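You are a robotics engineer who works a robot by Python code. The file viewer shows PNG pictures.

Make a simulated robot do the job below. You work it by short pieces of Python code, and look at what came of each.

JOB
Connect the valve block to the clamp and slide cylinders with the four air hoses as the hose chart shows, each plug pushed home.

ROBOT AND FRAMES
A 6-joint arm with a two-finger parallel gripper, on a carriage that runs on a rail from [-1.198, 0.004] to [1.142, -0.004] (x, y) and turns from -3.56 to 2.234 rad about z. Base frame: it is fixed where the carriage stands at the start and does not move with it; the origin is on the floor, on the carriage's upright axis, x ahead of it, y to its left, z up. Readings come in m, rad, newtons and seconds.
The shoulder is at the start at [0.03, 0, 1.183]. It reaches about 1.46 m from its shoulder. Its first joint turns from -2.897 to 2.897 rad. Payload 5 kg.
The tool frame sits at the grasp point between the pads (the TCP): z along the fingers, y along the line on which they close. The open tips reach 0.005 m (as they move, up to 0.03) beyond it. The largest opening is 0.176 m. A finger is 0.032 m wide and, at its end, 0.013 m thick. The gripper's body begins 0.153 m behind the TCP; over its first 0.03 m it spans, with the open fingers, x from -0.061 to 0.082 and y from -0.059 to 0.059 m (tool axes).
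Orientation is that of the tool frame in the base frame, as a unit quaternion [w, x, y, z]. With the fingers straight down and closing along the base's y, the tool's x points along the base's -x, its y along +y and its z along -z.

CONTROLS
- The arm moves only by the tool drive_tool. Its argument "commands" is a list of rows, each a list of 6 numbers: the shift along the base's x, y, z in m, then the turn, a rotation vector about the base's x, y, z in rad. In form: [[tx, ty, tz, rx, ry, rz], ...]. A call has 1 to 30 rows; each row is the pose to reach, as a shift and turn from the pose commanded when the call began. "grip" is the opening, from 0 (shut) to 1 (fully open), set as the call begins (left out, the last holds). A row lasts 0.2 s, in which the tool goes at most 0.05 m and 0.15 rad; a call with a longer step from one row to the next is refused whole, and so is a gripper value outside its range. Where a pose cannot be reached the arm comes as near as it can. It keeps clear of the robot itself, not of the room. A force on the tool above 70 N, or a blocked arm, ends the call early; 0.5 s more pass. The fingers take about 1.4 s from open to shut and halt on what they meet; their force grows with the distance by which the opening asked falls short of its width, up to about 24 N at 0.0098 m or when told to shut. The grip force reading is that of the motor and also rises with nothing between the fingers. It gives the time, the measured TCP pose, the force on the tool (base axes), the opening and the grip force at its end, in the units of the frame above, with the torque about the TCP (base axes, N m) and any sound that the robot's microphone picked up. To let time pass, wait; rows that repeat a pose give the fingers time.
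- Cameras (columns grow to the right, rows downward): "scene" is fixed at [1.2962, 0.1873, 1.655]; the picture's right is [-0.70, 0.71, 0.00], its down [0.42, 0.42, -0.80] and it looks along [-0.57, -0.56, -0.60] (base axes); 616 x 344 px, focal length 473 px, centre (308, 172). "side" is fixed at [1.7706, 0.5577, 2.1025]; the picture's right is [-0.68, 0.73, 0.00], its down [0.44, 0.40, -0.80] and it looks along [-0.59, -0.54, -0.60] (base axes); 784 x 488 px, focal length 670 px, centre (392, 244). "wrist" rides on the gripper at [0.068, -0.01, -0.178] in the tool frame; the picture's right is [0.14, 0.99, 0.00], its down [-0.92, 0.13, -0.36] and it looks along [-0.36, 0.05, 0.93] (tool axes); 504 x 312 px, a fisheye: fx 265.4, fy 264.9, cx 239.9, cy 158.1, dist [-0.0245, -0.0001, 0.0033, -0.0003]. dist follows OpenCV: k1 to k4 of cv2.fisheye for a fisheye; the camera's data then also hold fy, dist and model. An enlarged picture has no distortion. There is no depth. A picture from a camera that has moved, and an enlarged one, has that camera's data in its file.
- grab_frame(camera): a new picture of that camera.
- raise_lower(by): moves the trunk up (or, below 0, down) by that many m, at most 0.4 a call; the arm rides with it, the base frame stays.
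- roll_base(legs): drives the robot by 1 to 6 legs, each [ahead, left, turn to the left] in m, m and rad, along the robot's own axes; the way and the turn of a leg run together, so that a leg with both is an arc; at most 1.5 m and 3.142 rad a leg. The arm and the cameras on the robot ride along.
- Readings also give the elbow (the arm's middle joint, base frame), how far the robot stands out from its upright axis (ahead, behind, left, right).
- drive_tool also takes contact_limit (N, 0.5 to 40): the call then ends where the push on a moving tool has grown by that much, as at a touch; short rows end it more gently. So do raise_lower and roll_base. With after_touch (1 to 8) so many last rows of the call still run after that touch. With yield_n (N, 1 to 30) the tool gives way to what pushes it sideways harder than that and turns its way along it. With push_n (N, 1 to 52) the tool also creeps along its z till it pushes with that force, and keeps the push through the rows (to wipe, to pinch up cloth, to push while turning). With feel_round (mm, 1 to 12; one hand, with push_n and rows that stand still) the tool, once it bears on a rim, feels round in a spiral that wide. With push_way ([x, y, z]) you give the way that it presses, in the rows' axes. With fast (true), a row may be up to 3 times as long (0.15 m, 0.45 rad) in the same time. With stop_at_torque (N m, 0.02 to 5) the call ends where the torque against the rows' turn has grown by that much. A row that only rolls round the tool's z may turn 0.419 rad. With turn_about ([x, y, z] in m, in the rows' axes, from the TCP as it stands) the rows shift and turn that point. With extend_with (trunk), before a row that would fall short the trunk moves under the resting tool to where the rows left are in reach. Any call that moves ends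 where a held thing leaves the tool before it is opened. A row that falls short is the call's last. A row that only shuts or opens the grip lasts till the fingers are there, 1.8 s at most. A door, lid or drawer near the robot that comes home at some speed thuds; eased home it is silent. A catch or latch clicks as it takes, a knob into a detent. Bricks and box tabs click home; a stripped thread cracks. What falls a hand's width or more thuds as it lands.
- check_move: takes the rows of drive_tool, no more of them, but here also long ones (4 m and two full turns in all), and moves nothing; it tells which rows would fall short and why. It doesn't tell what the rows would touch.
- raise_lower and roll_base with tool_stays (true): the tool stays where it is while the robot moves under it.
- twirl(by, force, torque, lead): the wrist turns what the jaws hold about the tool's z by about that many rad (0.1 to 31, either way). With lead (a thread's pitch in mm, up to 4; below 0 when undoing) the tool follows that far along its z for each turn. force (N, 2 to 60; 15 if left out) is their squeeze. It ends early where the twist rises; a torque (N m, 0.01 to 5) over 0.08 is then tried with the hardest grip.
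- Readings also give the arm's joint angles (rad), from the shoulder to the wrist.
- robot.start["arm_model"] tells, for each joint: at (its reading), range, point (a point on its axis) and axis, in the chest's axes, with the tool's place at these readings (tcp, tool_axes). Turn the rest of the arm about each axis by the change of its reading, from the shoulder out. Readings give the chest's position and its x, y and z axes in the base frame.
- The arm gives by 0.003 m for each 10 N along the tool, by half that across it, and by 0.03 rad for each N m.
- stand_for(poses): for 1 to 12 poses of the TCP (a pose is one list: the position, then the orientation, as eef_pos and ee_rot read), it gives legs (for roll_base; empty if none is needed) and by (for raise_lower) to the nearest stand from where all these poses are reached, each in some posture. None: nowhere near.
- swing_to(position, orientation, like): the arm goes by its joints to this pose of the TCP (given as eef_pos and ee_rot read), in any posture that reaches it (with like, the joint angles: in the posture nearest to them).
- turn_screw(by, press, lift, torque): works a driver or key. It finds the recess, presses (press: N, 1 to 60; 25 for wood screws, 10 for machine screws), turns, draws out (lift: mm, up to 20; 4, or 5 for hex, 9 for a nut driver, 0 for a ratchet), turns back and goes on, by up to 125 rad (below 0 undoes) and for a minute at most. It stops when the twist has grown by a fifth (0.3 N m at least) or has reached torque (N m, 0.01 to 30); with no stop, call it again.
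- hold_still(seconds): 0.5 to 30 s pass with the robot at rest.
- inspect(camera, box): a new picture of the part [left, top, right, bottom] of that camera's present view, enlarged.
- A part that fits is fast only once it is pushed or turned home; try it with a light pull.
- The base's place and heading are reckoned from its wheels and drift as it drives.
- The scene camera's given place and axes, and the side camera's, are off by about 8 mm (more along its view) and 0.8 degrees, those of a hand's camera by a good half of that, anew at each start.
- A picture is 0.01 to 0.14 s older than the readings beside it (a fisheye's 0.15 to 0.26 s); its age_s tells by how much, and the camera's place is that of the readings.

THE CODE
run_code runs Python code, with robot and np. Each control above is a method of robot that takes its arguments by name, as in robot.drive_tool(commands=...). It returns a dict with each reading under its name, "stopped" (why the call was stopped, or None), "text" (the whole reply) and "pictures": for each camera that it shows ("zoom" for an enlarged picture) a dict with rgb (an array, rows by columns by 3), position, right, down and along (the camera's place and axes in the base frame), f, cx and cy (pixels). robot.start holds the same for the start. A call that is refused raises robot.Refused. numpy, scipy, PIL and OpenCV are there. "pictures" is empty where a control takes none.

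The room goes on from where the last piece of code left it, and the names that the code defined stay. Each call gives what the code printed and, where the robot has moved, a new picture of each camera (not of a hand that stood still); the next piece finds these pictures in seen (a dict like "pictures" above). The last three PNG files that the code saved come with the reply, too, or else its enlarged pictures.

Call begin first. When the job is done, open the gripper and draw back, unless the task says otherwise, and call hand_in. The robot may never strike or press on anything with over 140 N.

Request:
begin()

```text
The code runs in /workdir/runs/start0.
time_s: 0.0
eef_pos: [0.6273, 0.0364, 1.1936]
ee_rot: [0.0, 0.0, 1.0, 0.0]
ft_force: [0.5, -0.7, 0.4]
moment: [-0.02, 0.0, 0.0]
width: 0.1759
grasp_force: 0.1
joint angles: [-0.063, 0.262, 0.0, 2.016, 0.0, 0.862, 0.063]
elbow: [0.2415, 0.0135, 1.7995]
trunk travel left (down, up): [-0.15, 0.2]
robot x, y, heading: [0.0013, 0.0017, -0.002]
stands out: [1.373, 1.428, 0.352, 0.247]
chest position: [0.0003, -0.0001, 1.1833]
chest axes: [[1.0, 0.0, 0.0], [0.0, 1.0, 0.0], [0.0, 0.0, 1.0]]
at 0 s; pictures: scene, wrist, side
```

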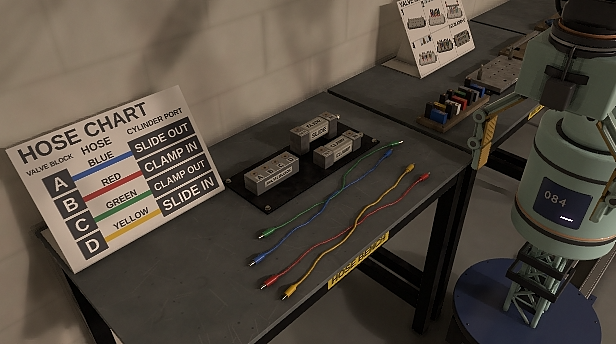

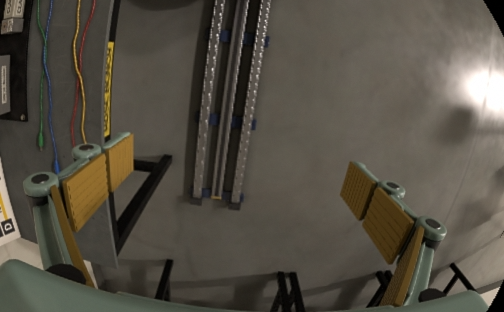

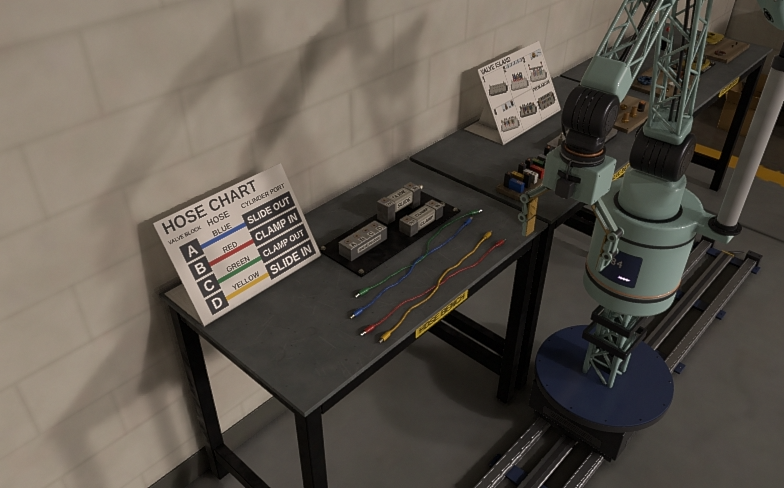

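```python
import json
print({k:(v if k not in ('pictures',) else None) for k,v in robot.start.items()})
for c,p in robot.start['pictures'].items():
    print(c,{k:v for k,v in p.items() if k!='rgb'})
robot.inspect(camera='scene', box=[215,95,395,215])
robot.inspect(camera='scene', box=[230,130,450,310])
robot.inspect(camera='scene', box=[0,80,230,280])
```

```text
{'stopped': None, 'text': 'time_s: 0.0\neef_pos: [0.6273, 0.0364, 1.1936]\nee_rot: [0.0, 0.0, 1.0, 0.0]\nft_force: [0.5, -0.7, 0.4]\nmoment: [-0.02, 0.0, 0.0]\nwidth: 0.1759\ngrasp_force: 0.1\njoint angles: [-0.063, 0.262, 0.0, 2.016, 0.0, 0.862, 0.063]\nelbow: [0.2415, 0.0135, 1.7995]\ntrunk travel left (down, up): [-0.15, 0.2]\nrobot x, y, heading: [0.0013, 0.0017, -0.002]\nstands out: [1.373, 1.428, 0.352, 0.247]\nchest position: [0.0003, -0.0001, 1.1833]\nchest axes: [[1.0, 0.0, 0.0], [0.0, 1.0, 0.0], [0.0, 0.0, 1.0]]', 'time_s': 0.0, 'eef_pos': [0.6273, 0.0364, 1.1936], 'ee_rot': [0.0, 0.0, 1.0, 0.0], 'ft_force': [0.5, -0.7, 0.4], 'moment': [-0.02, 0.0, 0.0], 'width': 0.1759, 'grasp_force': 0.1, 'joint angles': [-0.063, 0.262, 0.0, 2.016, 0.0, 0.862, 0.063], 'elbow': [0.2415, 0.0135, 1.7995], 'trunk travel left (down, up)': [-0.15, 0.2], 'robot x, y, heading': [0.0013, 0.0017, -0.002], 'stands out': [1.373, 1.428, 0.352, 0.247], 'chest position': [0.0003, -0.0001, 1.1833], 'chest axes': [[1.0, 0.0, 0.0], [0.0, 1.0, 0.0], [0.0, 0.0, 1.0]], 'pictures': None, 'arm_model': {'at': [-0.06213, 0.26232, 0.0, 2.01638, 0.0, 0.86272, 0.06213], 'range': [[-2.86234, 2.86234], [-1.46608, 2.05949], [0.0, 0.0], [0.03491, 2.56563], [-2.86234, 2.86234], [-2.00713, 2.00713], [-3.00197, 3.00197]], 'point': [[0.03, 0.0, -0.178], [0.03, 0.0, 0.0], [0.0805, 0.0031, 0.1882], [0.2416, 0.0131, 0.6157], [0.3849, 0.0221, 0.552], [0.6274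, 0.0371, 0.344], [0.6274, 0.0371, 0.274]], 'axis': [[0.0, 0.0, -1.0], [-0.062, 0.9981, 0.0], [0.0, 0.0, 0.0], [-0.062, 0.9981, 0.0], [0.7582, 0.0471, -0.6503], [-0.0621, 0.9981, -0.0001], [0.0, -0.0001, -1.0]], 'slides': [False, False, False, False, False, False, False], 'tcp': [0.6274, 0.0371, 0.011], 'tool_axes': [[-1.0, 0.0001, 0.0], [0.0001, 1.0, -0.0001], [0.0, -0.0001, -1.0]]}}
scene {'position': array([1.2962, 0.1873, 1.655 ]), 'right': array([-0.7047,  0.7095,  0.    ]), 'down': array([ 0.4249,  0.4221, -0.8008]), 'along': array([-0.5682, -0.5643, -0.5989]), 'f': 472.6, 'cx': 308.0, 'cy': 172.0, 'age_s': 0.109}
wrist {'position': array([0.5572, 0.0271, 1.373 ]), 'right': array([-0.1367,  0.9906,  0.001 ]), 'down': array([0.9232, 0.1271, 0.3627]), 'along': array([ 0.3592,  0.0506, -0.9319]), 'f': 265.4, 'cx': 239.9, 'cy': 158.1, 'fy': 264.9, 'dist': array([-0.0245, -0.0001,  0.0033, -0.0003]), 'model': 'fisheye', 'age_s': 0.226}
side {'position': array([1.7706, 0.5577, 2.1025]), 'right': array([-0.6787,  0.7344,  0.    ]), 'down': array([ 0.438 ,  0.4048, -0.8027]), 'along': array([-0.5895, -0.5448, -0.5964]), 'f': 670.4, 'cx': 392.0, 'cy': 244.0, 'age_s': 0.101}
at 0 s; pictures: 002_zoom.png, 003_zoom.png, 004_zoom.png
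```

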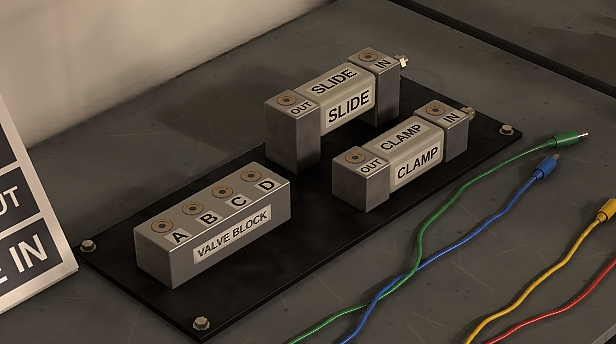

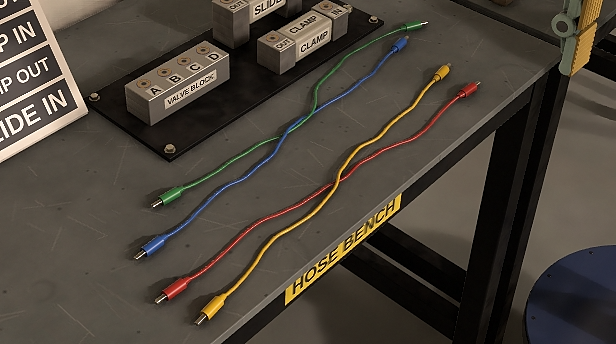

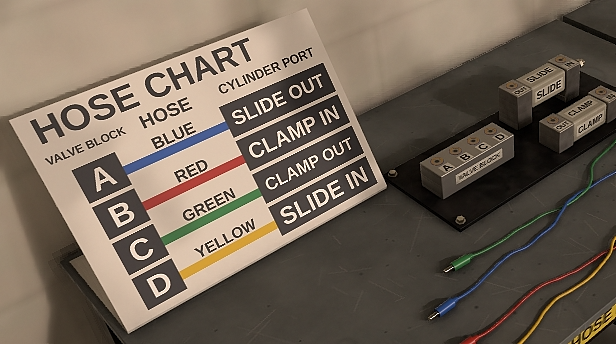

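```python
import cv2
from PIL import Image
from scipy.spatial.transform import Rotation as Rot
np.set_printoptions(precision=4, suppress=True, linewidth=150)
def ray(p,u,v):
    if p.get('model')=='fisheye':
        K=np.array([[p['f'],0,p['cx']],[0,p['fy'],p['cy']],[0,0,1.]])
        n=cv2.fisheye.undistortPoints(np.array([[[u,v]]],float),K,np.array(p['dist'],float))[0,0]
    else:
        n=[(u-p['cx'])/p['f'],(v-p['cy'])/p.get('fy',p['f'])]
    d=n[0]*np.array(p['right'])+n[1]*np.array(p['down'])+np.array(p['along'])
    return np.array(p['position'],float),d/np.linalg.norm(d)
def proj(p,X):
    d=np.array(X,float)-p['position']
    c=np.array([d@p['right'],d@p['down'],d@p['along']])
    if p.get('model')=='fisheye':
        r=np.hypot(c[0],c[1]); th=np.arctan2(r,c[2]); k=p['dist']
        td=th*(1+k[0]*th**2+k[1]*th**4+k[2]*th**6+k[3]*th**8)
        return np.array([p['cx']+p['f']*td*c[0]/r,p['cy']+p['fy']*td*c[1]/r])
    return np.array([p['cx']+p['f']*c[0]/c[2],p['cy']+p.get('fy',p['f'])*c[1]/c[2]])
def tri(rays):
    A=np.zeros((3,3));b=np.zeros(3)
    for o,d in rays:
        M=np.eye(3)-np.outer(d,d);A+=M;b+=M@o
    X=np.linalg.solve(A,b)
    return X,[float(np.linalg.norm(np.cross(X-o,d))) for o,d in rays]
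def onz(p,u,v,z):
    o,d=ray(p,u,v); return o+d*(z-o[2])/d[2]
S=robot.start['pictures']
print(tri([ray(S['scene'],260,237),ray(S['wrist'],41,149)]))
print(tri([ray(S['scene'],251,264),ray(S['wrist'],56,176)]))
print(tri([ray(S['scene'],260,237),ray(S['side'],356,296)]))
for z in [0.75,0.8]:
  for n,uv in dict(A=(262,161),D=(288,146),so=(299,124),si=(322,111),co=(319,141),ci=(342,127),g1=(260,237),g2=(402,142),y1=(284,298),y2=(414,164),r2=(430,174),corner=(468,170)).items():
    print(z,n,onz(S['scene'],*uv,z))
```

```text
(array([ 0.8025, -0.4637,  0.8552]), [0.0010486076634861326, 0.0010486076634864455])
(array([ 0.8719, -0.4152,  0.8566]), [0.001609489824253755, 0.0016094898242537687])
(array([ 0.8323, -0.4335,  0.9079]), [0.008901904207839357, 0.008901904207839291])
0.75 A [ 0.5016 -0.8158  0.75  ]
0.75 D [ 0.3799 -0.82    0.75  ]
0.75 so [ 0.2507 -0.898   0.75  ]
0.75 si [ 0.1202 -0.9044  0.75  ]
0.75 co [ 0.2817 -0.7659  0.75  ]
0.75 ci [ 0.1545 -0.771   0.75  ]
0.75 g1 [ 0.7369 -0.5508  0.75  ]
0.75 g2 [ 0.082  -0.5557  0.75  ]
0.75 y1 [ 0.8293 -0.3561  0.75  ]
0.75 y2 [ 0.1622 -0.4502  0.75  ]
0.75 r2 [ 0.1718 -0.3827  0.75  ]
0.75 corner [ 0.0674 -0.3079  0.75  ]
0.8 A [ 0.5455 -0.7604  0.8   ]
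0.8 D [ 0.4306 -0.7643  0.8   ]
0.8 so [ 0.3084 -0.838   0.8   ]
0.8 si [ 0.1852 -0.8441  0.8   ]
0.8 co [ 0.3378 -0.7132  0.8   ]
0.8 ci [ 0.2176 -0.7181  0.8   ]
0.8 g1 [ 0.7678 -0.5101  0.8   ]
0.8 g2 [ 0.1491 -0.5147  0.8   ]
0.8 y1 [ 0.8551 -0.3261  0.8   ]
0.8 y2 [ 0.2249 -0.415   0.8   ]
0.8 r2 [ 0.2339 -0.3512  0.8   ]
0.8 corner [ 0.1353 -0.2806  0.8   ]
at 0 s; pictures: none, as the robot has not moved
```

```python
last=dict(robot.start)
def q2R(q): return Rot.from_quat([q[1],q[2],q[3],q[0]]).as_matrix()
def R2q(R):
    x,y,z,w=Rot.from_matrix(R).as_quat(); return [w,x,y,z]
def pose(): return np.array(last['eef_pos'],float),q2R(last['ee_rot'])
def upd(r,show=True):
    global last
    last=r
    if show: print('t',r['time_s'],'pos',r['eef_pos'],'q',r['ee_rot'],'F',r['ft_force'],'M',r['moment'],'w',r['width'],'gf',r['grasp_force'],'stop',r['stopped'],{k:v for k,v in r.items() if 'sound' in k or 'heard' in k})
    return r
def rows_to(p,R,step=0.04,astep=0.12,p0=None,R0=None):
    if p0 is None: p0,R0=pose()
    dp=np.array(p,float)-p0; rv=Rot.from_matrix(R@R0.T).as_rotvec()
    n=max(1,int(np.ceil(max(np.linalg.norm(dp)/step,np.linalg.norm(rv)/astep))))
    return [list(dp*(i/n))+list(rv*(i/n)) for i in range(1,n+1)]
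def goto(p,R=None,step=0.04,astep=0.12,show=True,**kw):
    if R is None: R=pose()[1]
    while True:
        rows=rows_to(p,R,step,astep)
        r=upd(robot.drive_tool(commands=rows[:30],**kw),show)
        if len(rows)<=30 or r['stopped']: return r
def chk(p,R):
    r=robot.check_move(commands=rows_to(p,R,0.1,0.3)); print(r['text'])
def Rz(a): return Rot.from_euler('z',a,degrees=True).as_matrix()
def Ry(a): return Rot.from_euler('y',a,degrees=True).as_matrix()
def Rx(a): return Rot.from_euler('x',a,degrees=True).as_matrix()
R0=q2R([0,0,1,0])
def save(p,name,scale=1):
    im=Image.fromarray(p['rgb'])
    if scale!=1: im=im.resize((im.width*scale,im.height*scale),Image.BICUBIC)
    im.save(name)
chk([0.55,-0.55,1.12],R0)
goto([0.55,-0.30,1.19],R0)
r=goto([0.52,-0.56,1.12],R0)
print(r['text'])
```

```text
every row is in reach
t 2.3 pos [0.5498, -0.2988, 1.1903] q [0.002, 0.0, 1.0, 0.008] F [-0.6, 0.2, 0.1] M [-0.07, 0.01, 0.02] w 0.1759 gf 0.1 stop None {}
t 4.3 pos [0.5192, -0.5607, 1.1205] q [0.0, -0.002, 1.0, -0.005] F [-0.5, 0.2, -0.9] M [0.0, -0.01, 0.0] w 0.1759 gf 0.1 stop None {}
time_s: 4.3
eef_pos: [0.5192, -0.5607, 1.1205]
ee_rot: [0.0, -0.002, 1.0, -0.005]
ft_force: [-0.5, 0.2, -0.9]
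moment: [0.0, -0.01, 0.0]
width: 0.1759
grasp_force: 0.1
joint angles: [0.85, 0.513, 0.0, 1.772, -0.01, 0.85, -0.846]
elbow: [0.2659, -0.2701, 1.7258]
joints allow a turn about the tool's z of: [3.84, -2.094]
trunk travel left (down, up): [-0.15, 0.2]
robot x, y, heading: [0.0013, 0.0016, -0.002]
stands out: [1.373, 1.428, 0.352, 0.681]
chest position: [0.0003, -0.0002, 1.1833]
chest axes: [[1.0, 0.0001, 0.0], [-0.0001, 1.0, 0.0001], [0.0, -0.0001, 1.0]]
at 4 s; pictures: scene, wrist, side
```

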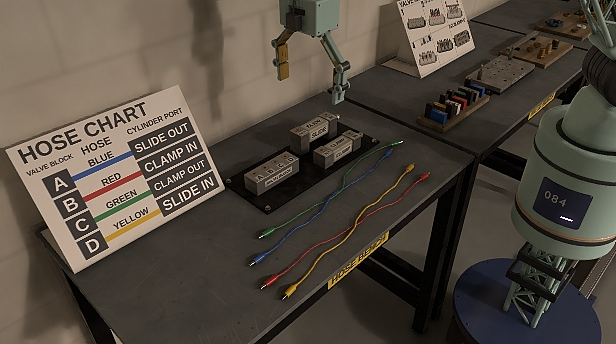

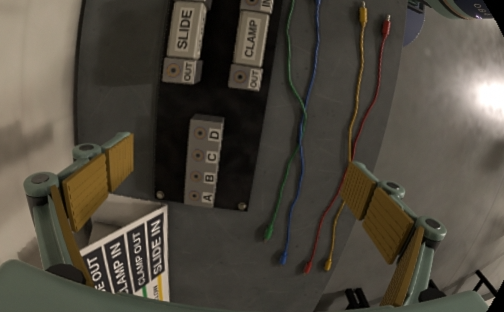

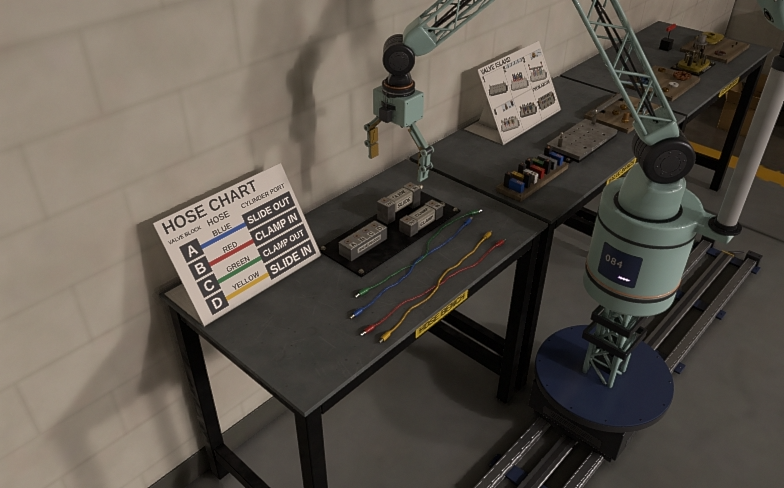

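```python
views={}
def zoom(box,name=None,cam='wrist'):
    r=robot.inspect(camera=cam,box=[int(b) for b in box]); p=r['pictures']['zoom']
    p['tcp']=pose()
    if name: views[name]=p
    return p
p=zoom([140,100,290,225],'v1a'); print({k:v for k,v in p.items() if k!='rgb'},p['rgb'].shape)
p=zoom([150,0,290,100],'v1b')
p=zoom([245,205,355,285],'v1c')
```

```text
{'position': array([ 0.4506, -0.5703,  1.299 ]), 'right': array([-0.1412,  0.9899, -0.0107]), 'down': array([0.9233, 0.1356, 0.3595]), 'along': array([ 0.3573,  0.0409, -0.9331]), 'f': 836.1, 'cx': 340.0, 'cy': 236.1, 'age_s': 0.224, 'tcp': (array([ 0.5192, -0.5607,  1.1205]), array([[-1.    , -0.004 ,  0.    ],
       [-0.004 ,  0.9999, -0.01  ],
       [ 0.    , -0.01  , -1.    ]]))} (504, 504, 3)
at 4 s; pictures: 009_zoom.png, 010_zoom.png, 011_zoom.png
```

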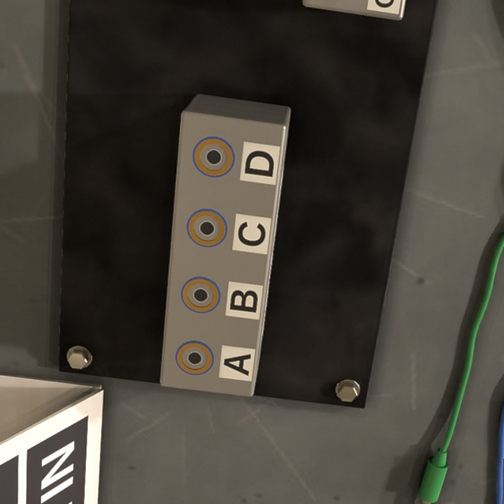

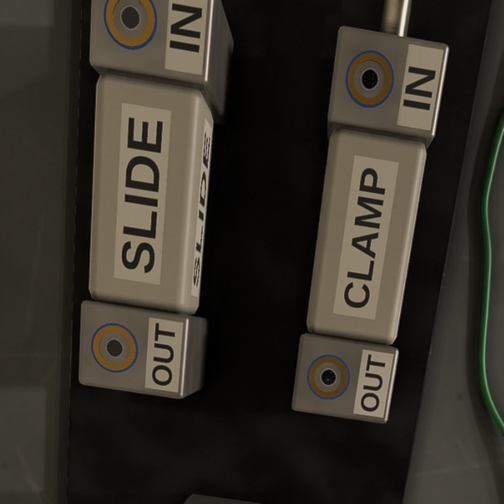

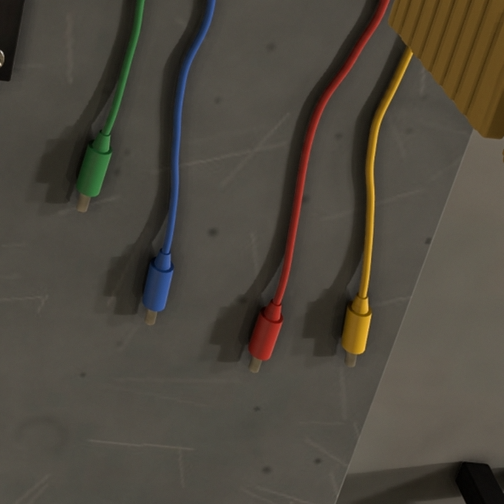

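```python
P={}
for n,(v,uv,suv) in dict(A=('v1a',(194.5,358),(161,226)),B=('v1a',(201,295),(193,208)),C=('v1a',(207,228),(222,192)),D=('v1a',(214,157),(251,176)),SO=('v1b',(115,348),(286,100)),SI=('v1b',(130,17),(367,56)),CO=('v1b',(328.5,377),(355,157)),CI=('v1b',(370,79),(435,109))).items():
    if 'sc' not in views: views['sc']=robot.inspect(camera='scene', box=[215,95,395,215])['pictures']['zoom']
    X,e=tri([ray(views[v],*uv),ray(views['sc'],*suv)]); P[n]=X; print(n,X,e)
def wristpic():
    return robot.grab_frame(camera='wrist')['pictures']['wrist']
def zoom_at(X,half=42,name=None,w=None):
    if w is None: w=wristpic()
    u,v=proj(w,X)
    if not(5<u<499 and 5<v<307): return None
    l=int(np.clip(u-half,0,504-2*half)); t=int(np.clip(v-half,0,312-2*half))
    return zoom([l,t,l+2*half,t+2*half],name)
def ring(p,X,rad=0.012):
    u,v=proj(p,X); dist=np.linalg.norm(X-p['position'])
    img=p['rgb']; hsv=cv2.cvtColor(img,cv2.COLOR_RGB2HSV)
    m=((hsv[...,0]>10)&(hsv[...,0]<26)&(hsv[...,1]>130)&(hsv[...,2]>50)).astype(np.uint8)
    m=cv2.morphologyEx(m,cv2.MORPH_CLOSE,np.ones((3,3),np.uint8))
    cs,h=cv2.findContours(m,cv2.RETR_CCOMP,cv2.CHAIN_APPROX_NONE)
    best=None
    for c,hh in zip(cs,h[0] if h is not None else []):
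        if len(c)<30 or hh[3]!=-1 or hh[2]==-1: continue
        (cx,cy),(a,b),ang=cv2.fitEllipse(c)
        d=np.hypot(cx-u,cy-v)*dist/p['f']; dia=max(a,b)*dist/p['f']
        fill=cv2.contourArea(c)/(np.pi*a*b/4)
        if d<0.016 and 0.012<dia<0.03 and (best is None or d<best[0]): best=(d,cx,cy,dia,fill)
    return best
obs=[]
def survey():
    w=wristpic()
    for n,X in P.items():
        p=zoom_at(X,42,w=w)
        if p is None: continue
        b=ring(p,X)
        print(n,None if b is None else np.round(b,4))
        if b is not None:
            q={k:v for k,v in p.items() if k!='rgb'}; obs.append((n,q,b[1],b[2]))
survey()
```

```text
A [ 0.6861 -0.6214  0.8987] [0.00037286782502490227, 0.00037286782502493013]
B [ 0.6474 -0.6209  0.8996] [0.00032731008996605385, 0.000327310089965955]
C [ 0.6098 -0.6213  0.8987] [0.0006816426308085012, 0.0006816426308083344]
D [ 0.5719 -0.6211  0.8987] [0.0007889619183662472, 0.0007889619183663805]
SO [ 0.4764 -0.6683  0.9227] [0.002033975570462698, 0.0020339755704625886]
SI [ 0.3543 -0.6679  0.9252] [0.0028096033859872816, 0.002809603385987162]
CO [ 0.4761 -0.5716  0.8989] [0.0012605906434053167, 0.00126059064340518]
CI [ 0.355  -0.5713  0.9016] [0.0014403847106489308, 0.0014403847106486667]
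A [  0.0003 269.3172 238.9651   0.0187   0.9995]
B [  0.0003 263.7162 248.7332   0.0184   0.9994]
C [  0.0006 267.567  256.5998   0.0185   0.9997]
D [  0.0006 270.551  261.9583   0.0187   0.9996]
SO [  0.0019 284.6398 277.4337   0.0216   0.9999]
CO [  0.0012 258.1958 269.2433   0.0197   0.9997]
at 4 s; pictures: 017_zoom.png, 018_zoom.png, 019_zoom.png
```

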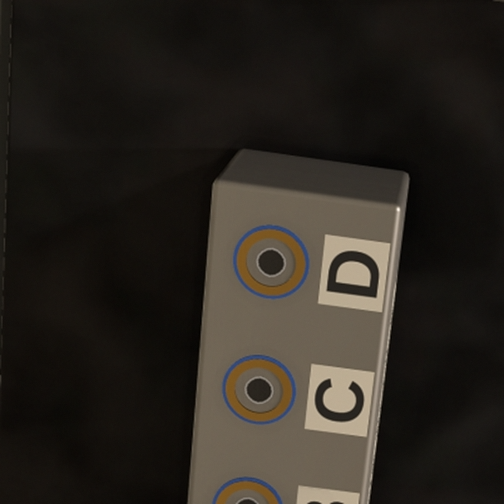

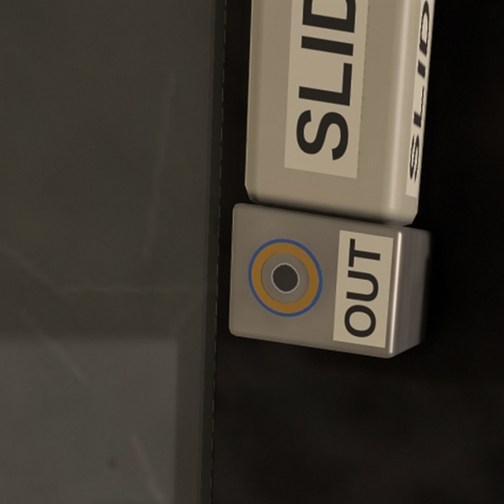

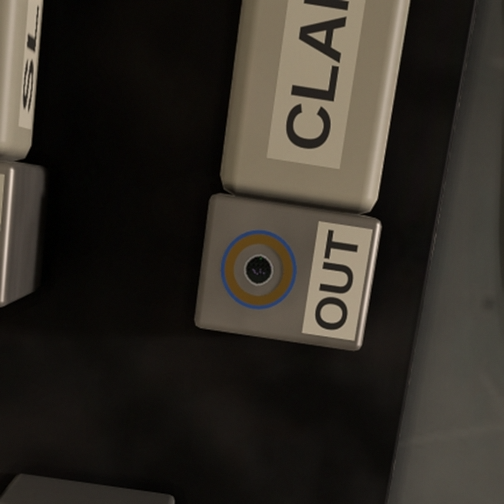

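```python
for pos,R in [([0.40,-0.60,1.06],R0),([0.58,-0.60,1.04],R0),([0.50,-0.60,1.06],Rz(-90)@R0),([0.52,-0.60,1.05],Rz(-170)@R0)]:
    chk(pos,R)
    r=goto(pos,R)
    if r['stopped']: break
    upd(robot.hold_still(seconds=0.5),False)
    survey()
print(r['text'])
```

```text
every row is in reach
t 5.6 pos [0.4006, -0.5988, 1.0595] q [0.003, 0.001, 1.0, 0.0] F [-0.2, 0.2, -0.4] M [-0.02, -0.02, 0.01] w 0.1759 gf 0.1 stop None {}
A [  0.0054 281.3793 225.0424   0.02     0.9989]
B [  0.0051 277.863  217.7515   0.0195   0.9992]
C [  0.0052 280.4168 223.2532   0.0191   0.9991]
D [  0.005  277.8813 222.9361   0.0188   0.9996]
SO [  0.0058 281.4386 234.7694   0.019    0.9999]
SI [  0.0077 293.954  253.7416   0.0209   0.9998]
CO [  0.0059 262.633  228.0853   0.018    0.9997]
CI [  0.0079 258.0748 245.6926   0.0197   1.    ]
every row is in reach
t 7.6 pos [0.5801, -0.5995, 1.0393] q [-0.002, 0.001, 1.0, 0.0] F [0.0, 0.1, -0.2] M [-0.01, 0.0, -0.02] w 0.1759 gf 0.1 stop None {}
A [  0.0052 277.0534 232.4474   0.0185   0.9997]
B [  0.0046 273.9146 237.4049   0.0182   0.9999]
C [  0.005  275.7389 247.3965   0.0183   0.9998]
D [  0.005  280.2148 253.8253   0.0188   0.9999]
SO [  0.0067 295.2417 176.5539   0.0244   0.9999]
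CO [  0.0049 252.8184 247.0911   0.0226   0.9998]
every row is in reach
t 11.2 pos [0.5001, -0.6002, 1.062] q [0.001, 0.707, 0.707, 0.004] F [-0.5, 0.3, 0.1] M [0.01, -0.08, 0.0] w 0.1759 gf 0.2 stop None {}
A None
B None
C None
D [  0.0158 185.6786 296.1249   0.0186   0.9999]
SO [  0.0142 207.7316 282.1323   0.0183   0.9998]
SI None
CO [  0.0149 211.703  307.9403   0.0191   0.9998]
CI [  0.0155 250.0683 311.959    0.0223   0.9997]
every row is in reach
t 14.5 pos [0.5193, -0.5998, 1.0482] q [-0.003, 0.996, 0.084, -0.001] F [0.7, 0.1, -0.4] M [-0.03, 0.04, 0.0] w 0.1759 gf 0.0 stop None {}
B [  0.0134 266.7499 140.2193   0.0247   0.9996]
C [  0.0125 261.7471 248.9023   0.0223   0.9998]
D [  0.012  272.9052 234.4209   0.0205   1.    ]
SO None
SI None
CO None
CI None
time_s: 14.5
eef_pos: [0.5193, -0.5998, 1.0482]
ee_rot: [-0.003, 0.996, 0.084, -0.001]
ft_force: [0.7, 0.1, -0.4]
moment: [-0.03, 0.04, 0.0]
width: 0.1759
grasp_force: 0.0
joint angles: [0.888, 0.621, 0.0, 1.742, 0.003, 0.784, 2.084]
elbow: [0.2898, -0.3222, 1.6869]
joints allow a turn about the tool's z of: [0.873, -5.061]
trunk travel left (down, up): [-0.15, 0.2]
robot x, y, heading: [0.0013, 0.0017, -0.002]
stands out: [1.373, 1.428, 0.352, 0.722]
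chest position: [0.0003, -0.0001, 1.1833]
chest axes: [[1.0, 0.0, 0.0], [0.0, 1.0, 0.0], [0.0, 0.0, 1.0]]
at 15 s; pictures: scene, wrist, side, 062_zoom.png, 063_zoom.png, 064_zoom.png
```

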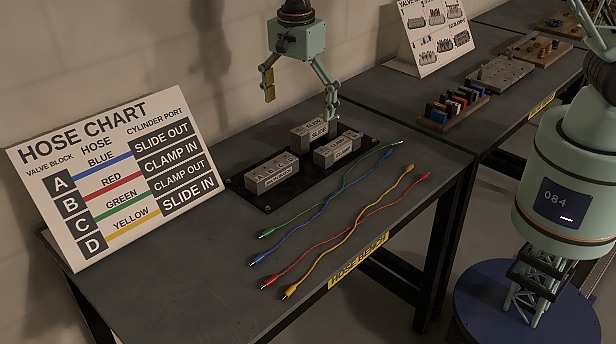

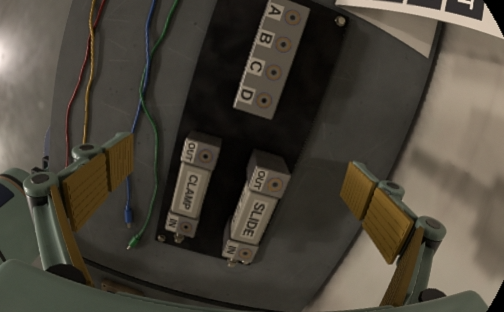

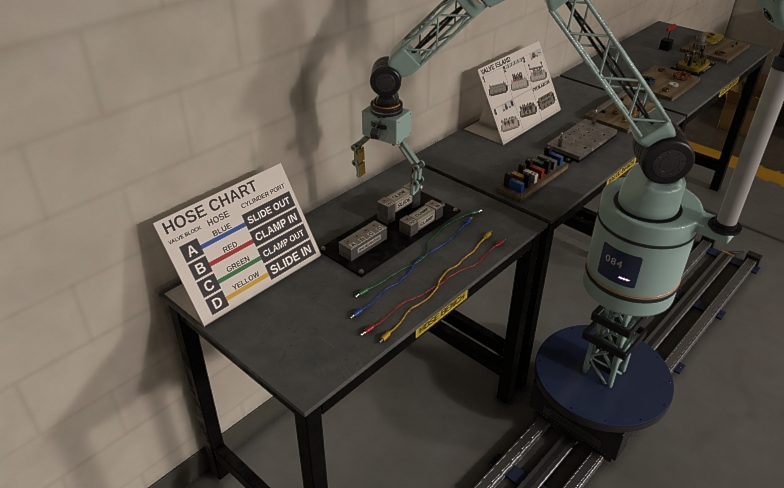

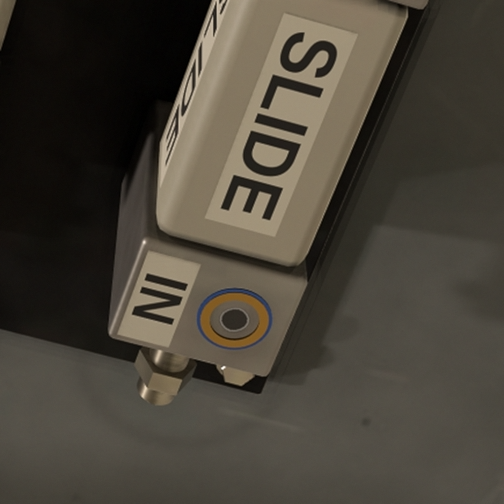

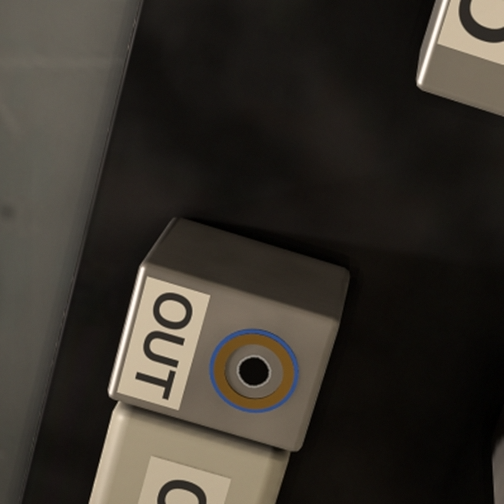

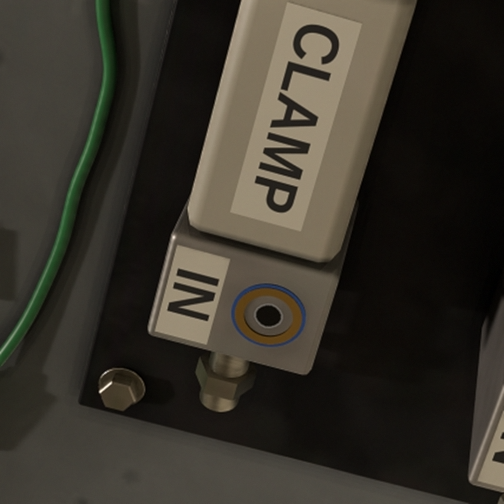

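```python
from scipy.optimize import least_squares
CAL=np.zeros(6)
def corr(p,cal=None):
    if cal is None: cal=CAL
    Rc=np.array([p['right'],p['down'],p['along']],float).T
    U,_,Vt=np.linalg.svd(Rc); Rc=U@Vt
    q=dict(p); q['position']=np.array(p['position'])+Rc@cal[:3]
    Rn=Rc@Rot.from_rotvec(cal[3:]).as_matrix()
    q['right'],q['down'],q['along']=Rn.T
    return q
def bundle(prior=True):
    global CAL
    names=sorted(set(o[0] for o in obs))
    def res(x):
        out=[]
        for n,p,u,v in obs:
            X=x[6+3*names.index(n):][:3]; q=corr(p,x[:6])
            o,d=ray(q,u,v); out+=list(np.cross(X-o,d)*1000)
        return np.r_[out,x[:3]/0.005*0.3,x[3:6]/0.008*0.3]
    x0=np.r_[CAL,np.concatenate([P[n] for n in names])]
    s=least_squares(res,x0,x_scale=0.001)
    CAL=s.x[:6]; print('cal',CAL,'rms mm',np.sqrt(np.mean(s.fun[:-6]**2)*1.5))
    for i,n in enumerate(names): P[n]=s.x[6+3*i:][:3]; print(n,P[n])
    e=np.linalg.norm(s.fun[:-6].reshape(-1,3),axis=1); print(np.round(e,2))
    J=s.jac; print('sd',np.sqrt(np.diag(np.linalg.inv(J.T@J)))[:9]*0.3)
bundle()
```

```text
cal [-0.0114 -0.0267  0.0696  0.0042  0.0231  0.0138] rms mm 3.611376531333925
A [ 0.6858 -0.6231  0.8164]
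B [ 0.6569 -0.6239  0.8029]
C [ 0.6168 -0.6236  0.8034]
CI [ 0.3473 -0.5755  0.84  ]
CO [ 0.4693 -0.5743  0.8316]
D [ 0.571  -0.6249  0.8138]
SI [ 0.3396 -0.6447  1.0053]
SO [ 0.4687 -0.6685  0.8548]
[ 1.86  2.54  2.19  1.56  4.51  4.51  0.54  1.96  1.93  2.47  2.41  0.    2.63  1.3   1.41  5.26  5.5   4.03  5.14  5.06 13.87  7.94  7.76  1.3
  5.28  5.36 10.76]
sd [0.0007 0.002  0.0045 0.002  0.0017 0.0011 0.0008 0.0003 0.005 ]
at 15 s; pictures: none, as the robot has not moved
```

```python
for i,o in enumerate(obs): print(i,o[0],o[1]['position'],o[1]['along'],o[1]['f'],o[1]['cx'],o[1]['cy'],round(o[2],1),round(o[3],1))
obs_all=list(obs)
obs=obs[:-3]
CAL=np.zeros(6)
bundle()
```

```text
0 A [ 0.4506 -0.5703  1.299 ] [ 0.3573  0.0409 -0.9331] 1470.6 525.2 24.1 269.3 239.0
1 B [ 0.4506 -0.5703  1.299 ] [ 0.3573  0.0409 -0.9331] 1499.1 514.3 143.3 263.7 248.7
2 C [ 0.4506 -0.5703  1.299 ] [ 0.3573  0.0409 -0.9331] 1514.9 508.7 270.8 267.6 256.6
3 D [ 0.4506 -0.5703  1.299 ] [ 0.3573  0.0409 -0.9331] 1501.3 497.8 404.1 270.6 262.0
4 SO [ 0.4506 -0.5703  1.299 ] [ 0.3573  0.0409 -0.9331] 1254.2 620.1 720.6 284.6 277.4
5 CO [ 0.4506 -0.5703  1.299 ] [ 0.3573  0.0409 -0.9331] 1395.1 257.0 711.4 258.2 269.2
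6 A [ 0.3305 -0.6094  1.2381] [ 0.3549  0.0463 -0.9338] 1207.5 435.1 -326.9 281.4 225.0
7 B [ 0.3305 -0.6094  1.2381] [ 0.3549  0.0463 -0.9338] 1274.9 429.4 -278.7 277.9 217.8
8 C [ 0.3305 -0.6094  1.2381] [ 0.3549  0.0463 -0.9338] 1352.0 429.3 -205.5 280.4 223.3
9 D [ 0.3305 -0.6094  1.2381] [ 0.3549  0.0463 -0.9338] 1424.7 422.1 -118.7 277.9 222.9
10 SO [ 0.3305 -0.6094  1.2381] [ 0.3549  0.0463 -0.9338] 1466.3 597.1 192.3 281.4 234.8
11 SI [ 0.3305 -0.6094  1.2381] [ 0.3549  0.0463 -0.9338] 1308.0 541.8 708.9 294.0 253.7
12 CO [ 0.3305 -0.6094  1.2381] [ 0.3549  0.0463 -0.9338] 1545.1 172.1 173.2 262.6 228.1
13 CI [ 0.3305 -0.6094  1.2381] [ 0.3549  0.0463 -0.9338] 1389.4 94.1 673.0 258.1 245.7
14 A [ 0.5098 -0.6086  1.2186] [ 0.361   0.0459 -0.9315] 1512.6 408.7 58.9 277.1 232.4
15 B [ 0.5098 -0.6086  1.2186] [ 0.361   0.0459 -0.9315] 1540.4 390.3 209.8 273.9 237.4
16 C [ 0.5098 -0.6086  1.2186] [ 0.361   0.0459 -0.9315] 1533.4 372.8 380.1 275.7 247.4
17 D [ 0.5098 -0.6086  1.2186] [ 0.361   0.0459 -0.9315] 1481.4 353.5 549.1 280.2 253.8
18 SO [ 0.5098 -0.6086  1.2186] [ 0.361   0.0459 -0.9315] 1150.9 511.6 835.4 295.2 176.6
19 CO [ 0.5098 -0.6086  1.2186] [ 0.361   0.0459 -0.9315] 1183.4 63.9 844.8 252.8 247.1
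20 D [ 0.4902 -0.5334  1.2397] [ 0.0536 -0.3544 -0.9336] 1481.4 -40.3 391.3 185.7 296.1
21 SO [ 0.4902 -0.5334  1.2397] [ 0.0536 -0.3544 -0.9336] 1535.7 414.5 209.9 207.7 282.1
22 CO [ 0.4902 -0.5334  1.2397] [ 0.0536 -0.3544 -0.9336] 1420.7 351.5 655.4 211.7 307.9
23 CI [ 0.4902 -0.5334  1.2397] [ 0.0536 -0.3544 -0.9336] 1136.6 785.1 651.0 250.1 312.0
24 B [ 0.5843 -0.5822  1.2271] [-0.3479 -0.1066 -0.9314] 1157.5 5.0 837.3 266.7 140.2
25 C [ 0.5843 -0.5822  1.2271] [-0.3479 -0.1066 -0.9314] 1219.3 44.7 815.4 261.7 248.9
26 D [ 0.5843 -0.5822  1.2271] [-0.3479 -0.1066 -0.9314] 1370.4 89.1 697.4 272.9 234.4
cal [-0.0171 -0.0021 -0.0039  0.0243  0.043   0.0182] rms mm 0.42626594671811896
A [ 0.678  -0.6218  0.8826]
B [ 0.6379 -0.6217  0.8852]
C [ 0.5986 -0.6215  0.887 ]
CI [ 0.3373 -0.5697  0.8878]
CO [ 0.4618 -0.5705  0.8929]
D [ 0.5594 -0.6217  0.89  ]
SI [  0.7201  -2.7056 -14.4867]
SO [ 0.4616 -0.6693  0.9158]
[0.63 0.63 0.56 0.33 1.   0.62 0.32 0.33 0.22 0.83 0.28 0.   0.72 0.11 0.33 0.31 0.34 0.72 0.39 0.84 1.23 1.1  0.38 0.11]
sd [0.0007 0.002  0.0046 0.0021 0.0019 0.0011 0.0007 0.0003 0.0051]
at 15 s; pictures: none, as the robot has not moved
```

```python
obs=obs_all[:-3]+[(n,)+o[1:] for n,o in zip('ABC',obs_all[-3:])]
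P['SI']=np.array([0.338,-0.669,0.915])
w=wristpic()
for n,uv in dict(D=(264,100),SO=(274,185),SI=(246,252),CO=(205,156),CI=(187,228)).items():
    l=int(np.clip(uv[0]-42,0,504-84)); t=int(np.clip(uv[1]-42,0,312-84))
    p=zoom([l,t,l+84,t+84])
    X=onz(w,*uv,P[n][2]); b=ring(p,X); print(n,X,b)
    if b is not None: obs.append((n,{k:v for k,v in p.items() if k!='rgb'},b[1],b[2]))
CAL=np.zeros(6)
bundle()
```

```text
D [ 0.544  -0.6257  0.89  ] (np.float64(0.0008168197143916717), 243.5213623046875, 270.9980773925781, np.float64(0.019573110762278648), 0.9996722577966318)
SO [ 0.4454 -0.6725  0.9158] (np.float64(0.0015297431209926778), 248.56451416015625, 242.02468872070312, np.float64(0.019006932681011526), 0.999908852627125)
SI [ 0.3218 -0.6746  0.915 ] (np.float64(0.0031088368786772475), 245.14373779296875, 239.70069885253906, np.float64(0.019777698904763642), 0.9992908510297759)
CO [ 0.4478 -0.5744  0.8929] (np.float64(0.001249888671484963), 263.7254638671875, 255.94764709472656, np.float64(0.018587373103995837), 0.9995715690968071)
CI [ 0.3168 -0.5772  0.8878] (np.float64(0.0018919212130261947), 266.66943359375, 226.4345245361328, np.float64(0.019817231211881434), 0.9998515704950994)
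cal [-0.0137  0.0034 -0.0285  0.019   0.0348  0.0139] rms mm 0.819854749797961
A [ 0.6739 -0.6218  0.9129]
B [ 0.6342 -0.6216  0.9151]
C [ 0.5951 -0.6214  0.9169]
CI [ 0.3357 -0.5696  0.9135]
CO [ 0.4604 -0.5701  0.9171]
D [ 0.5572 -0.6211  0.9175]
SI [ 0.3354 -0.668   0.9443]
SO [ 0.4599 -0.6683  0.9429]
[1.   1.12 1.26 0.93 1.47 1.   0.82 0.78 0.78 1.06 0.87 1.14 0.74 0.37 0.5  0.36 0.2  0.6  0.77 1.38 2.38 2.13 2.07 1.64 0.58 0.43 0.56 1.38 1.69
 1.14 0.53 1.32]
sd [0.0006 0.0018 0.0044 0.0016 0.0017 0.001  0.0005 0.0002 0.0048]
at 15 s; pictures: 069_zoom.png, 070_zoom.png, 071_zoom.png
```

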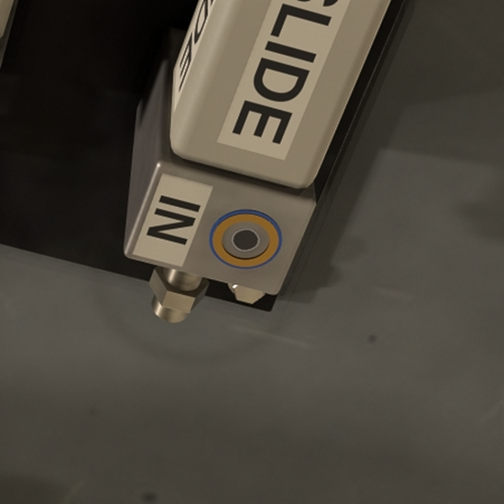

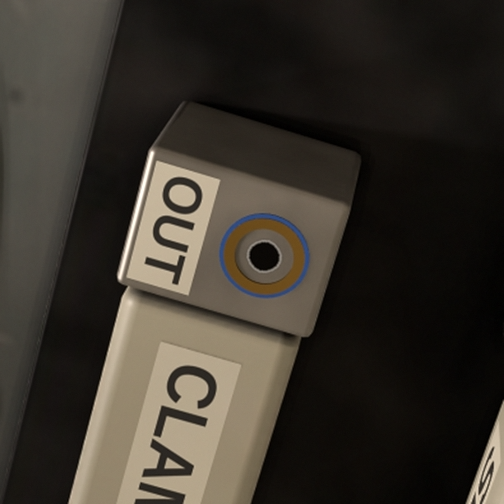

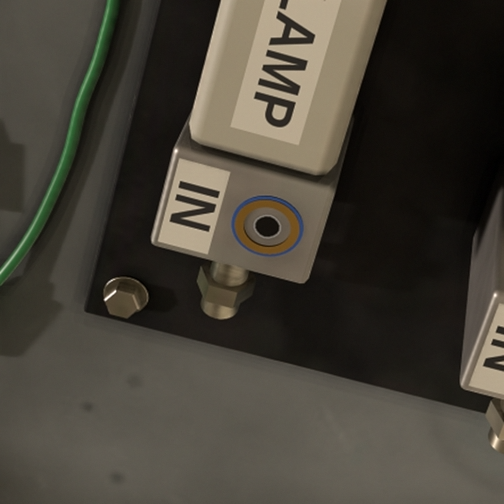

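```python
def bundle(sp=0.0005,sr=0.002,st=0.004,sa=0.008,show=True):
    global CAL
    names=sorted(set(o[0] for o in obs))
    keys=[]
    for o in obs:
        k=tuple(o[1]['position'])
        if k not in keys: keys.append(k)
    nv=len(keys); nn=len(names)
    def res(x):
        out=[]
        V=x[6+3*nn:].reshape(nv,6)
        for n,p,u,v in obs:
            X=x[6+3*names.index(n):][:3]; q=corr(p,x[:6]+V[keys.index(tuple(p['position']))])
            out+=list((proj(q,X)-[u,v])/0.7)
        return np.r_[out,x[:3]/st,x[3:6]/sa,(V[:,:3]/sp).ravel(),(V[:,3:]/sr).ravel()]
    x0=np.r_[np.zeros(6),np.concatenate([P[n] for n in names]),np.zeros(6*nv)]
    s=least_squares(res,x0,x_scale=0.001)
    CAL=s.x[:6]; print('cal',CAL,'cost',s.cost)
    for i,n in enumerate(names): P[n]=s.x[6+3*i:][:3]; print(n,P[n])
    e=np.linalg.norm(s.fun[:2*len(obs)].reshape(-1,2),axis=1)*0.7; print(np.round(e,1))
    print(s.x[6+3*nn:].reshape(nv,6))
    J=s.jac; print('sd',np.sqrt(np.diag(np.linalg.inv(J.T@J)))[:9])
bundle()
bundle(st=0.02,sa=0.05)
```

```text
cal [-0.0023 -0.009  -0.0042  0.0074  0.0051  0.0006] cost 17.810125582934514
A [ 0.6706 -0.6205  0.8972]
B [ 0.6327 -0.6205  0.8971]
C [ 0.5948 -0.6206  0.8971]
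CI [ 0.3372 -0.5708  0.8948]
CO [ 0.461  -0.5708  0.8947]
D [ 0.557  -0.6206  0.8969]
SI [ 0.3373 -0.6676  0.9209]
SO [ 0.4611 -0.6676  0.9206]
[0.3 0.5 0.4 0.2 0.1 0.4 0.3 0.4 0.4 0.3 0.5 0.  0.3 0.1 0.1 0.1 0.4 0.3 0.2 0.1 0.2 0.3 0.4 0.2 0.2 0.2 0.2 0.1 0.4 0.  0.3 0.3]
[[ 0.0006 -0.0004  0.0003  0.0032  0.0044  0.0006]
 [ 0.0001  0.0003 -0.0001 -0.0027 -0.0004  0.0008]
 [-0.0003  0.0001 -0.0001 -0.0003 -0.0006 -0.0017]
 [-0.0005  0.0003  0.0004 -0.0022 -0.0026 -0.0008]
 [ 0.0001 -0.0004 -0.0005  0.0024 -0.0004  0.0011]]
sd [0.0011 0.0017 0.0037 0.0025 0.0032 0.0047 0.0012 0.0009 0.0047]
cal [-0.003  -0.0039 -0.0185  0.0068  0.0071  0.    ] cost 13.54703352569951
A [ 0.6709 -0.6203  0.9117]
B [ 0.633  -0.6204  0.9117]
C [ 0.5949 -0.6205  0.9117]
CI [ 0.3369 -0.571   0.9094]
CO [ 0.4608 -0.5708  0.9093]
D [ 0.557  -0.6205  0.9114]
SI [ 0.3371 -0.6679  0.9358]
SO [ 0.461  -0.6677  0.9352]
[0.3 0.5 0.4 0.2 0.2 0.3 0.3 0.4 0.4 0.3 0.5 0.  0.4 0.1 0.2 0.1 0.4 0.3 0.2 0.  0.3 0.2 0.4 0.2 0.2 0.2 0.2 0.1 0.4 0.  0.3 0.3]
[[ 0.0006 -0.0004  0.0002  0.0032  0.0042  0.0006]
 [ 0.0001  0.0002 -0.0001 -0.0024 -0.0006  0.0008]
 [-0.0002  0.0002 -0.     -0.0007 -0.0005 -0.0015]
 [-0.0005  0.0004  0.0004 -0.0023 -0.0026 -0.001 ]
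 [ 0.0001 -0.0003 -0.0005  0.0022 -0.0005  0.0011]]
sd [0.0012 0.0071 0.018  0.0026 0.0038 0.0059 0.0012 0.0011 0.0195]
at 15 s; pictures: none, as the robot has not moved
```

```python
bundle()
def wristpic():
    return corr(robot.grab_frame(camera='wrist')['pictures']['wrist'])
def survey(names=None):
    w=wristpic()
    for n,X in P.items():
        if names and n not in names: continue
        p=zoom_at(X,42,w=w)
        if p is None: continue
        b=ring(corr(p),X)
        print(n,None if b is None else np.round(b,4))
        if b is not None and b[4]>0.995 and b[0]<0.01:
            q={k:v for k,v in p.items() if k!='rgb'}; obs.append((n,q,b[1],b[2]))
for pos,R in [([0.50,-0.58,1.06],Rz(-180)@Ry(0)@R0),([0.47,-0.60,1.04],Ry(-40)@Rz(-180)@R0),([0.50,-0.56,1.06],Rx(-35)@Rz(-180)@R0),([0.56,-0.58,1.04],Ry(25)@Rz(-180)@R0)]:
    chk(pos,R)
```

```text
cal [-0.0023 -0.009  -0.0042  0.0074  0.0051  0.0006] cost 17.81012558293037
A [ 0.6706 -0.6205  0.8972]
B [ 0.6327 -0.6205  0.8971]
C [ 0.5948 -0.6206  0.8971]
CI [ 0.3372 -0.5708  0.8948]
CO [ 0.461  -0.5708  0.8947]
D [ 0.557  -0.6206  0.8969]
SI [ 0.3373 -0.6676  0.9209]
SO [ 0.4611 -0.6676  0.9206]
[0.3 0.5 0.4 0.2 0.1 0.4 0.3 0.4 0.4 0.3 0.5 0.  0.3 0.1 0.1 0.1 0.4 0.3 0.2 0.1 0.2 0.3 0.4 0.2 0.2 0.2 0.2 0.1 0.4 0.  0.3 0.3]
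[[ 0.0006 -0.0004  0.0003  0.0032  0.0044  0.0006]
 [ 0.0001  0.0003 -0.0001 -0.0027 -0.0004  0.0008]
 [-0.0003  0.0001 -0.0001 -0.0003 -0.0006 -0.0017]
 [-0.0005  0.0003  0.0004 -0.0022 -0.0026 -0.0008]
 [ 0.0001 -0.0004 -0.0005  0.0024 -0.0004  0.0011]]
sd [0.0011 0.0017 0.0037 0.0025 0.0032 0.0047 0.0012 0.0009 0.0047]
every row is in reach
every row is in reach
would fall short: row 3 (row 3: joint 6 at its end (1 is at the shoulder); short by 0.017 m and 0.227 rad; another posture of the arm reaches the last pose; with extend_with the robot looks for a place from which the rows are in reach)
every row is in reach
at 15 s; pictures: scene, wrist, side
```

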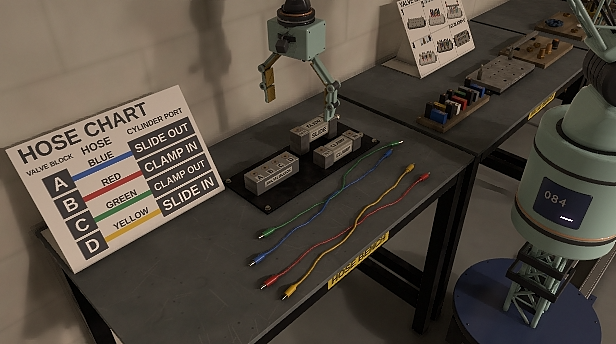

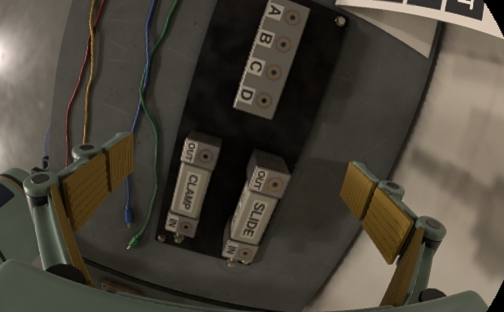

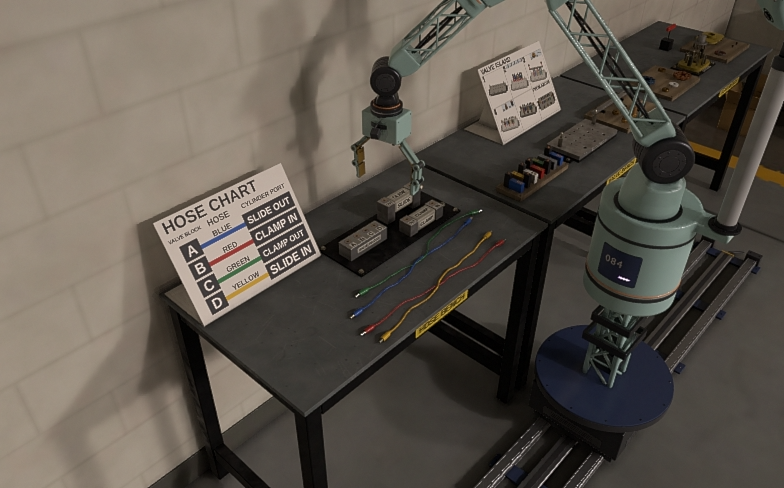

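```python
for pos,R in [([0.58,-0.57,1.06],Ry(25)@Rz(-180)@R0),([0.52,-0.60,1.04],Ry(-40)@Rz(-180)@R0)]:
    r=goto(pos,R)
    if r['stopped']: break
    upd(robot.hold_still(seconds=0.5),False)
    survey()
bundle()
print(r['text'])
save(wristpic(),'w.png',2)
```

```text
t 16.2 pos [0.5793, -0.5696, 1.0604] q [0.005, 0.976, -0.001, -0.216] F [-0.7, 0.2, 1.1] M [0.03, -0.06, -0.05] w 0.1759 gf 0.2 stop None {}
A [  0.0044 235.1418 105.4761   0.0272   0.9999]
B [  0.0039 225.3785 277.5284   0.0231   0.9998]
C [  0.0034 227.1565 292.837    0.0206   0.9999]
D [  0.0034 233.2399 289.9912   0.0194   0.9997]
SO [  0.0032 236.8061 267.5156   0.0192   0.9994]
SI [  0.0028 241.0191 247.5679   0.0187   0.9987]
CO [  0.0031 255.6222 270.8376   0.0181   0.9996]
CI [  0.0029 258.9583 254.872    0.0181   0.9989]
t 19.1 pos [0.5184, -0.5987, 1.0398] q [0.001, 0.94, 0.002, 0.341] F [-1.1, -0.5, 0.9] M [-0.05, 0.07, -0.02] w 0.1759 gf 0.1 stop None {}
A [  0.0058 255.8524 251.0795   0.0186   0.9997]
B [  0.0057 257.2236 242.4926   0.0184   0.9998]
C [  0.0056 256.4431 234.9713   0.0183   0.9998]
D [  0.0057 258.2864 227.24     0.0183   0.9999]
SO [  0.006  239.7048 203.6498   0.0214   0.9998]
CO [  0.0061 276.6761 209.0022   0.0207   0.9998]
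cal [-0.0017 -0.0056 -0.0108  0.0091  0.0033  0.0002] cost 21.276880599656053
A [ 0.6708 -0.6205  0.9043]
B [ 0.6328 -0.6205  0.9044]
C [ 0.5949 -0.6205  0.9044]
CI [ 0.3375 -0.5708  0.9024]
CO [ 0.4611 -0.5707  0.9023]
D [ 0.557  -0.6205  0.9043]
SI [ 0.3376 -0.6675  0.9283]
SO [ 0.4612 -0.6674  0.9283]
[0.3 0.4 0.5 0.2 0.1 0.4 0.2 0.4 0.4 0.3 0.4 0.  0.3 0.2 0.1 0.1 0.3 0.3 0.3 0.1 0.2 0.3 0.3 0.4 0.1 0.2 0.3 0.2 0.4 0.1 0.2 0.3 0.  0.1 0.3 0.1 0.3
 0.1 0.1 0.2 0.1 0.  0.2 0.  0.1 0.3]
[[ 0.0006 -0.0004  0.0003  0.0032  0.0045  0.0006]
 [ 0.0001  0.0003 -0.0002 -0.0028 -0.0004  0.0007]
 [-0.0003  0.0001 -0.0001 -0.0001 -0.0007 -0.0017]
 [-0.0006  0.0003  0.0004 -0.002  -0.0023 -0.0005]
 [ 0.     -0.0005 -0.0008  0.0026 -0.0005  0.0008]
 [ 0.0002 -0.      0.0001  0.0005  0.0003  0.0008]
 [-0.0001  0.0002  0.     -0.0007 -0.0008 -0.0007]]
sd [0.0007 0.0006 0.0015 0.0015 0.0022 0.0037 0.0007 0.0007 0.0011]
time_s: 19.1
eef_pos: [0.5184, -0.5987, 1.0398]
ee_rot: [0.001, 0.94, 0.002, 0.341]
ft_force: [-1.1, -0.5, 0.9]
moment: [-0.05, 0.07, -0.02]
width: 0.1759
grasp_force: 0.1
joint angles: [1.141, 0.602, 0.0, 2.063, 1.379, 0.635, 0.773]
elbow: [0.1994, -0.369, 1.6931]
joints allow a turn about the tool's z of: [2.269, -3.665]
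trunk travel left (down, up): [-0.15, 0.2]
robot x, y, heading: [0.0013, 0.0017, -0.002]
stands out: [1.373, 1.428, 0.352, 0.72]
chest position: [0.0003, 0.0001, 1.1833]
chest axes: [[1.0, 0.0001, 0.0], [-0.0001, 1.0, -0.0002], [0.0, 0.0002, 1.0]]
at 20 s; pictures: scene, wrist, side, w.png
```

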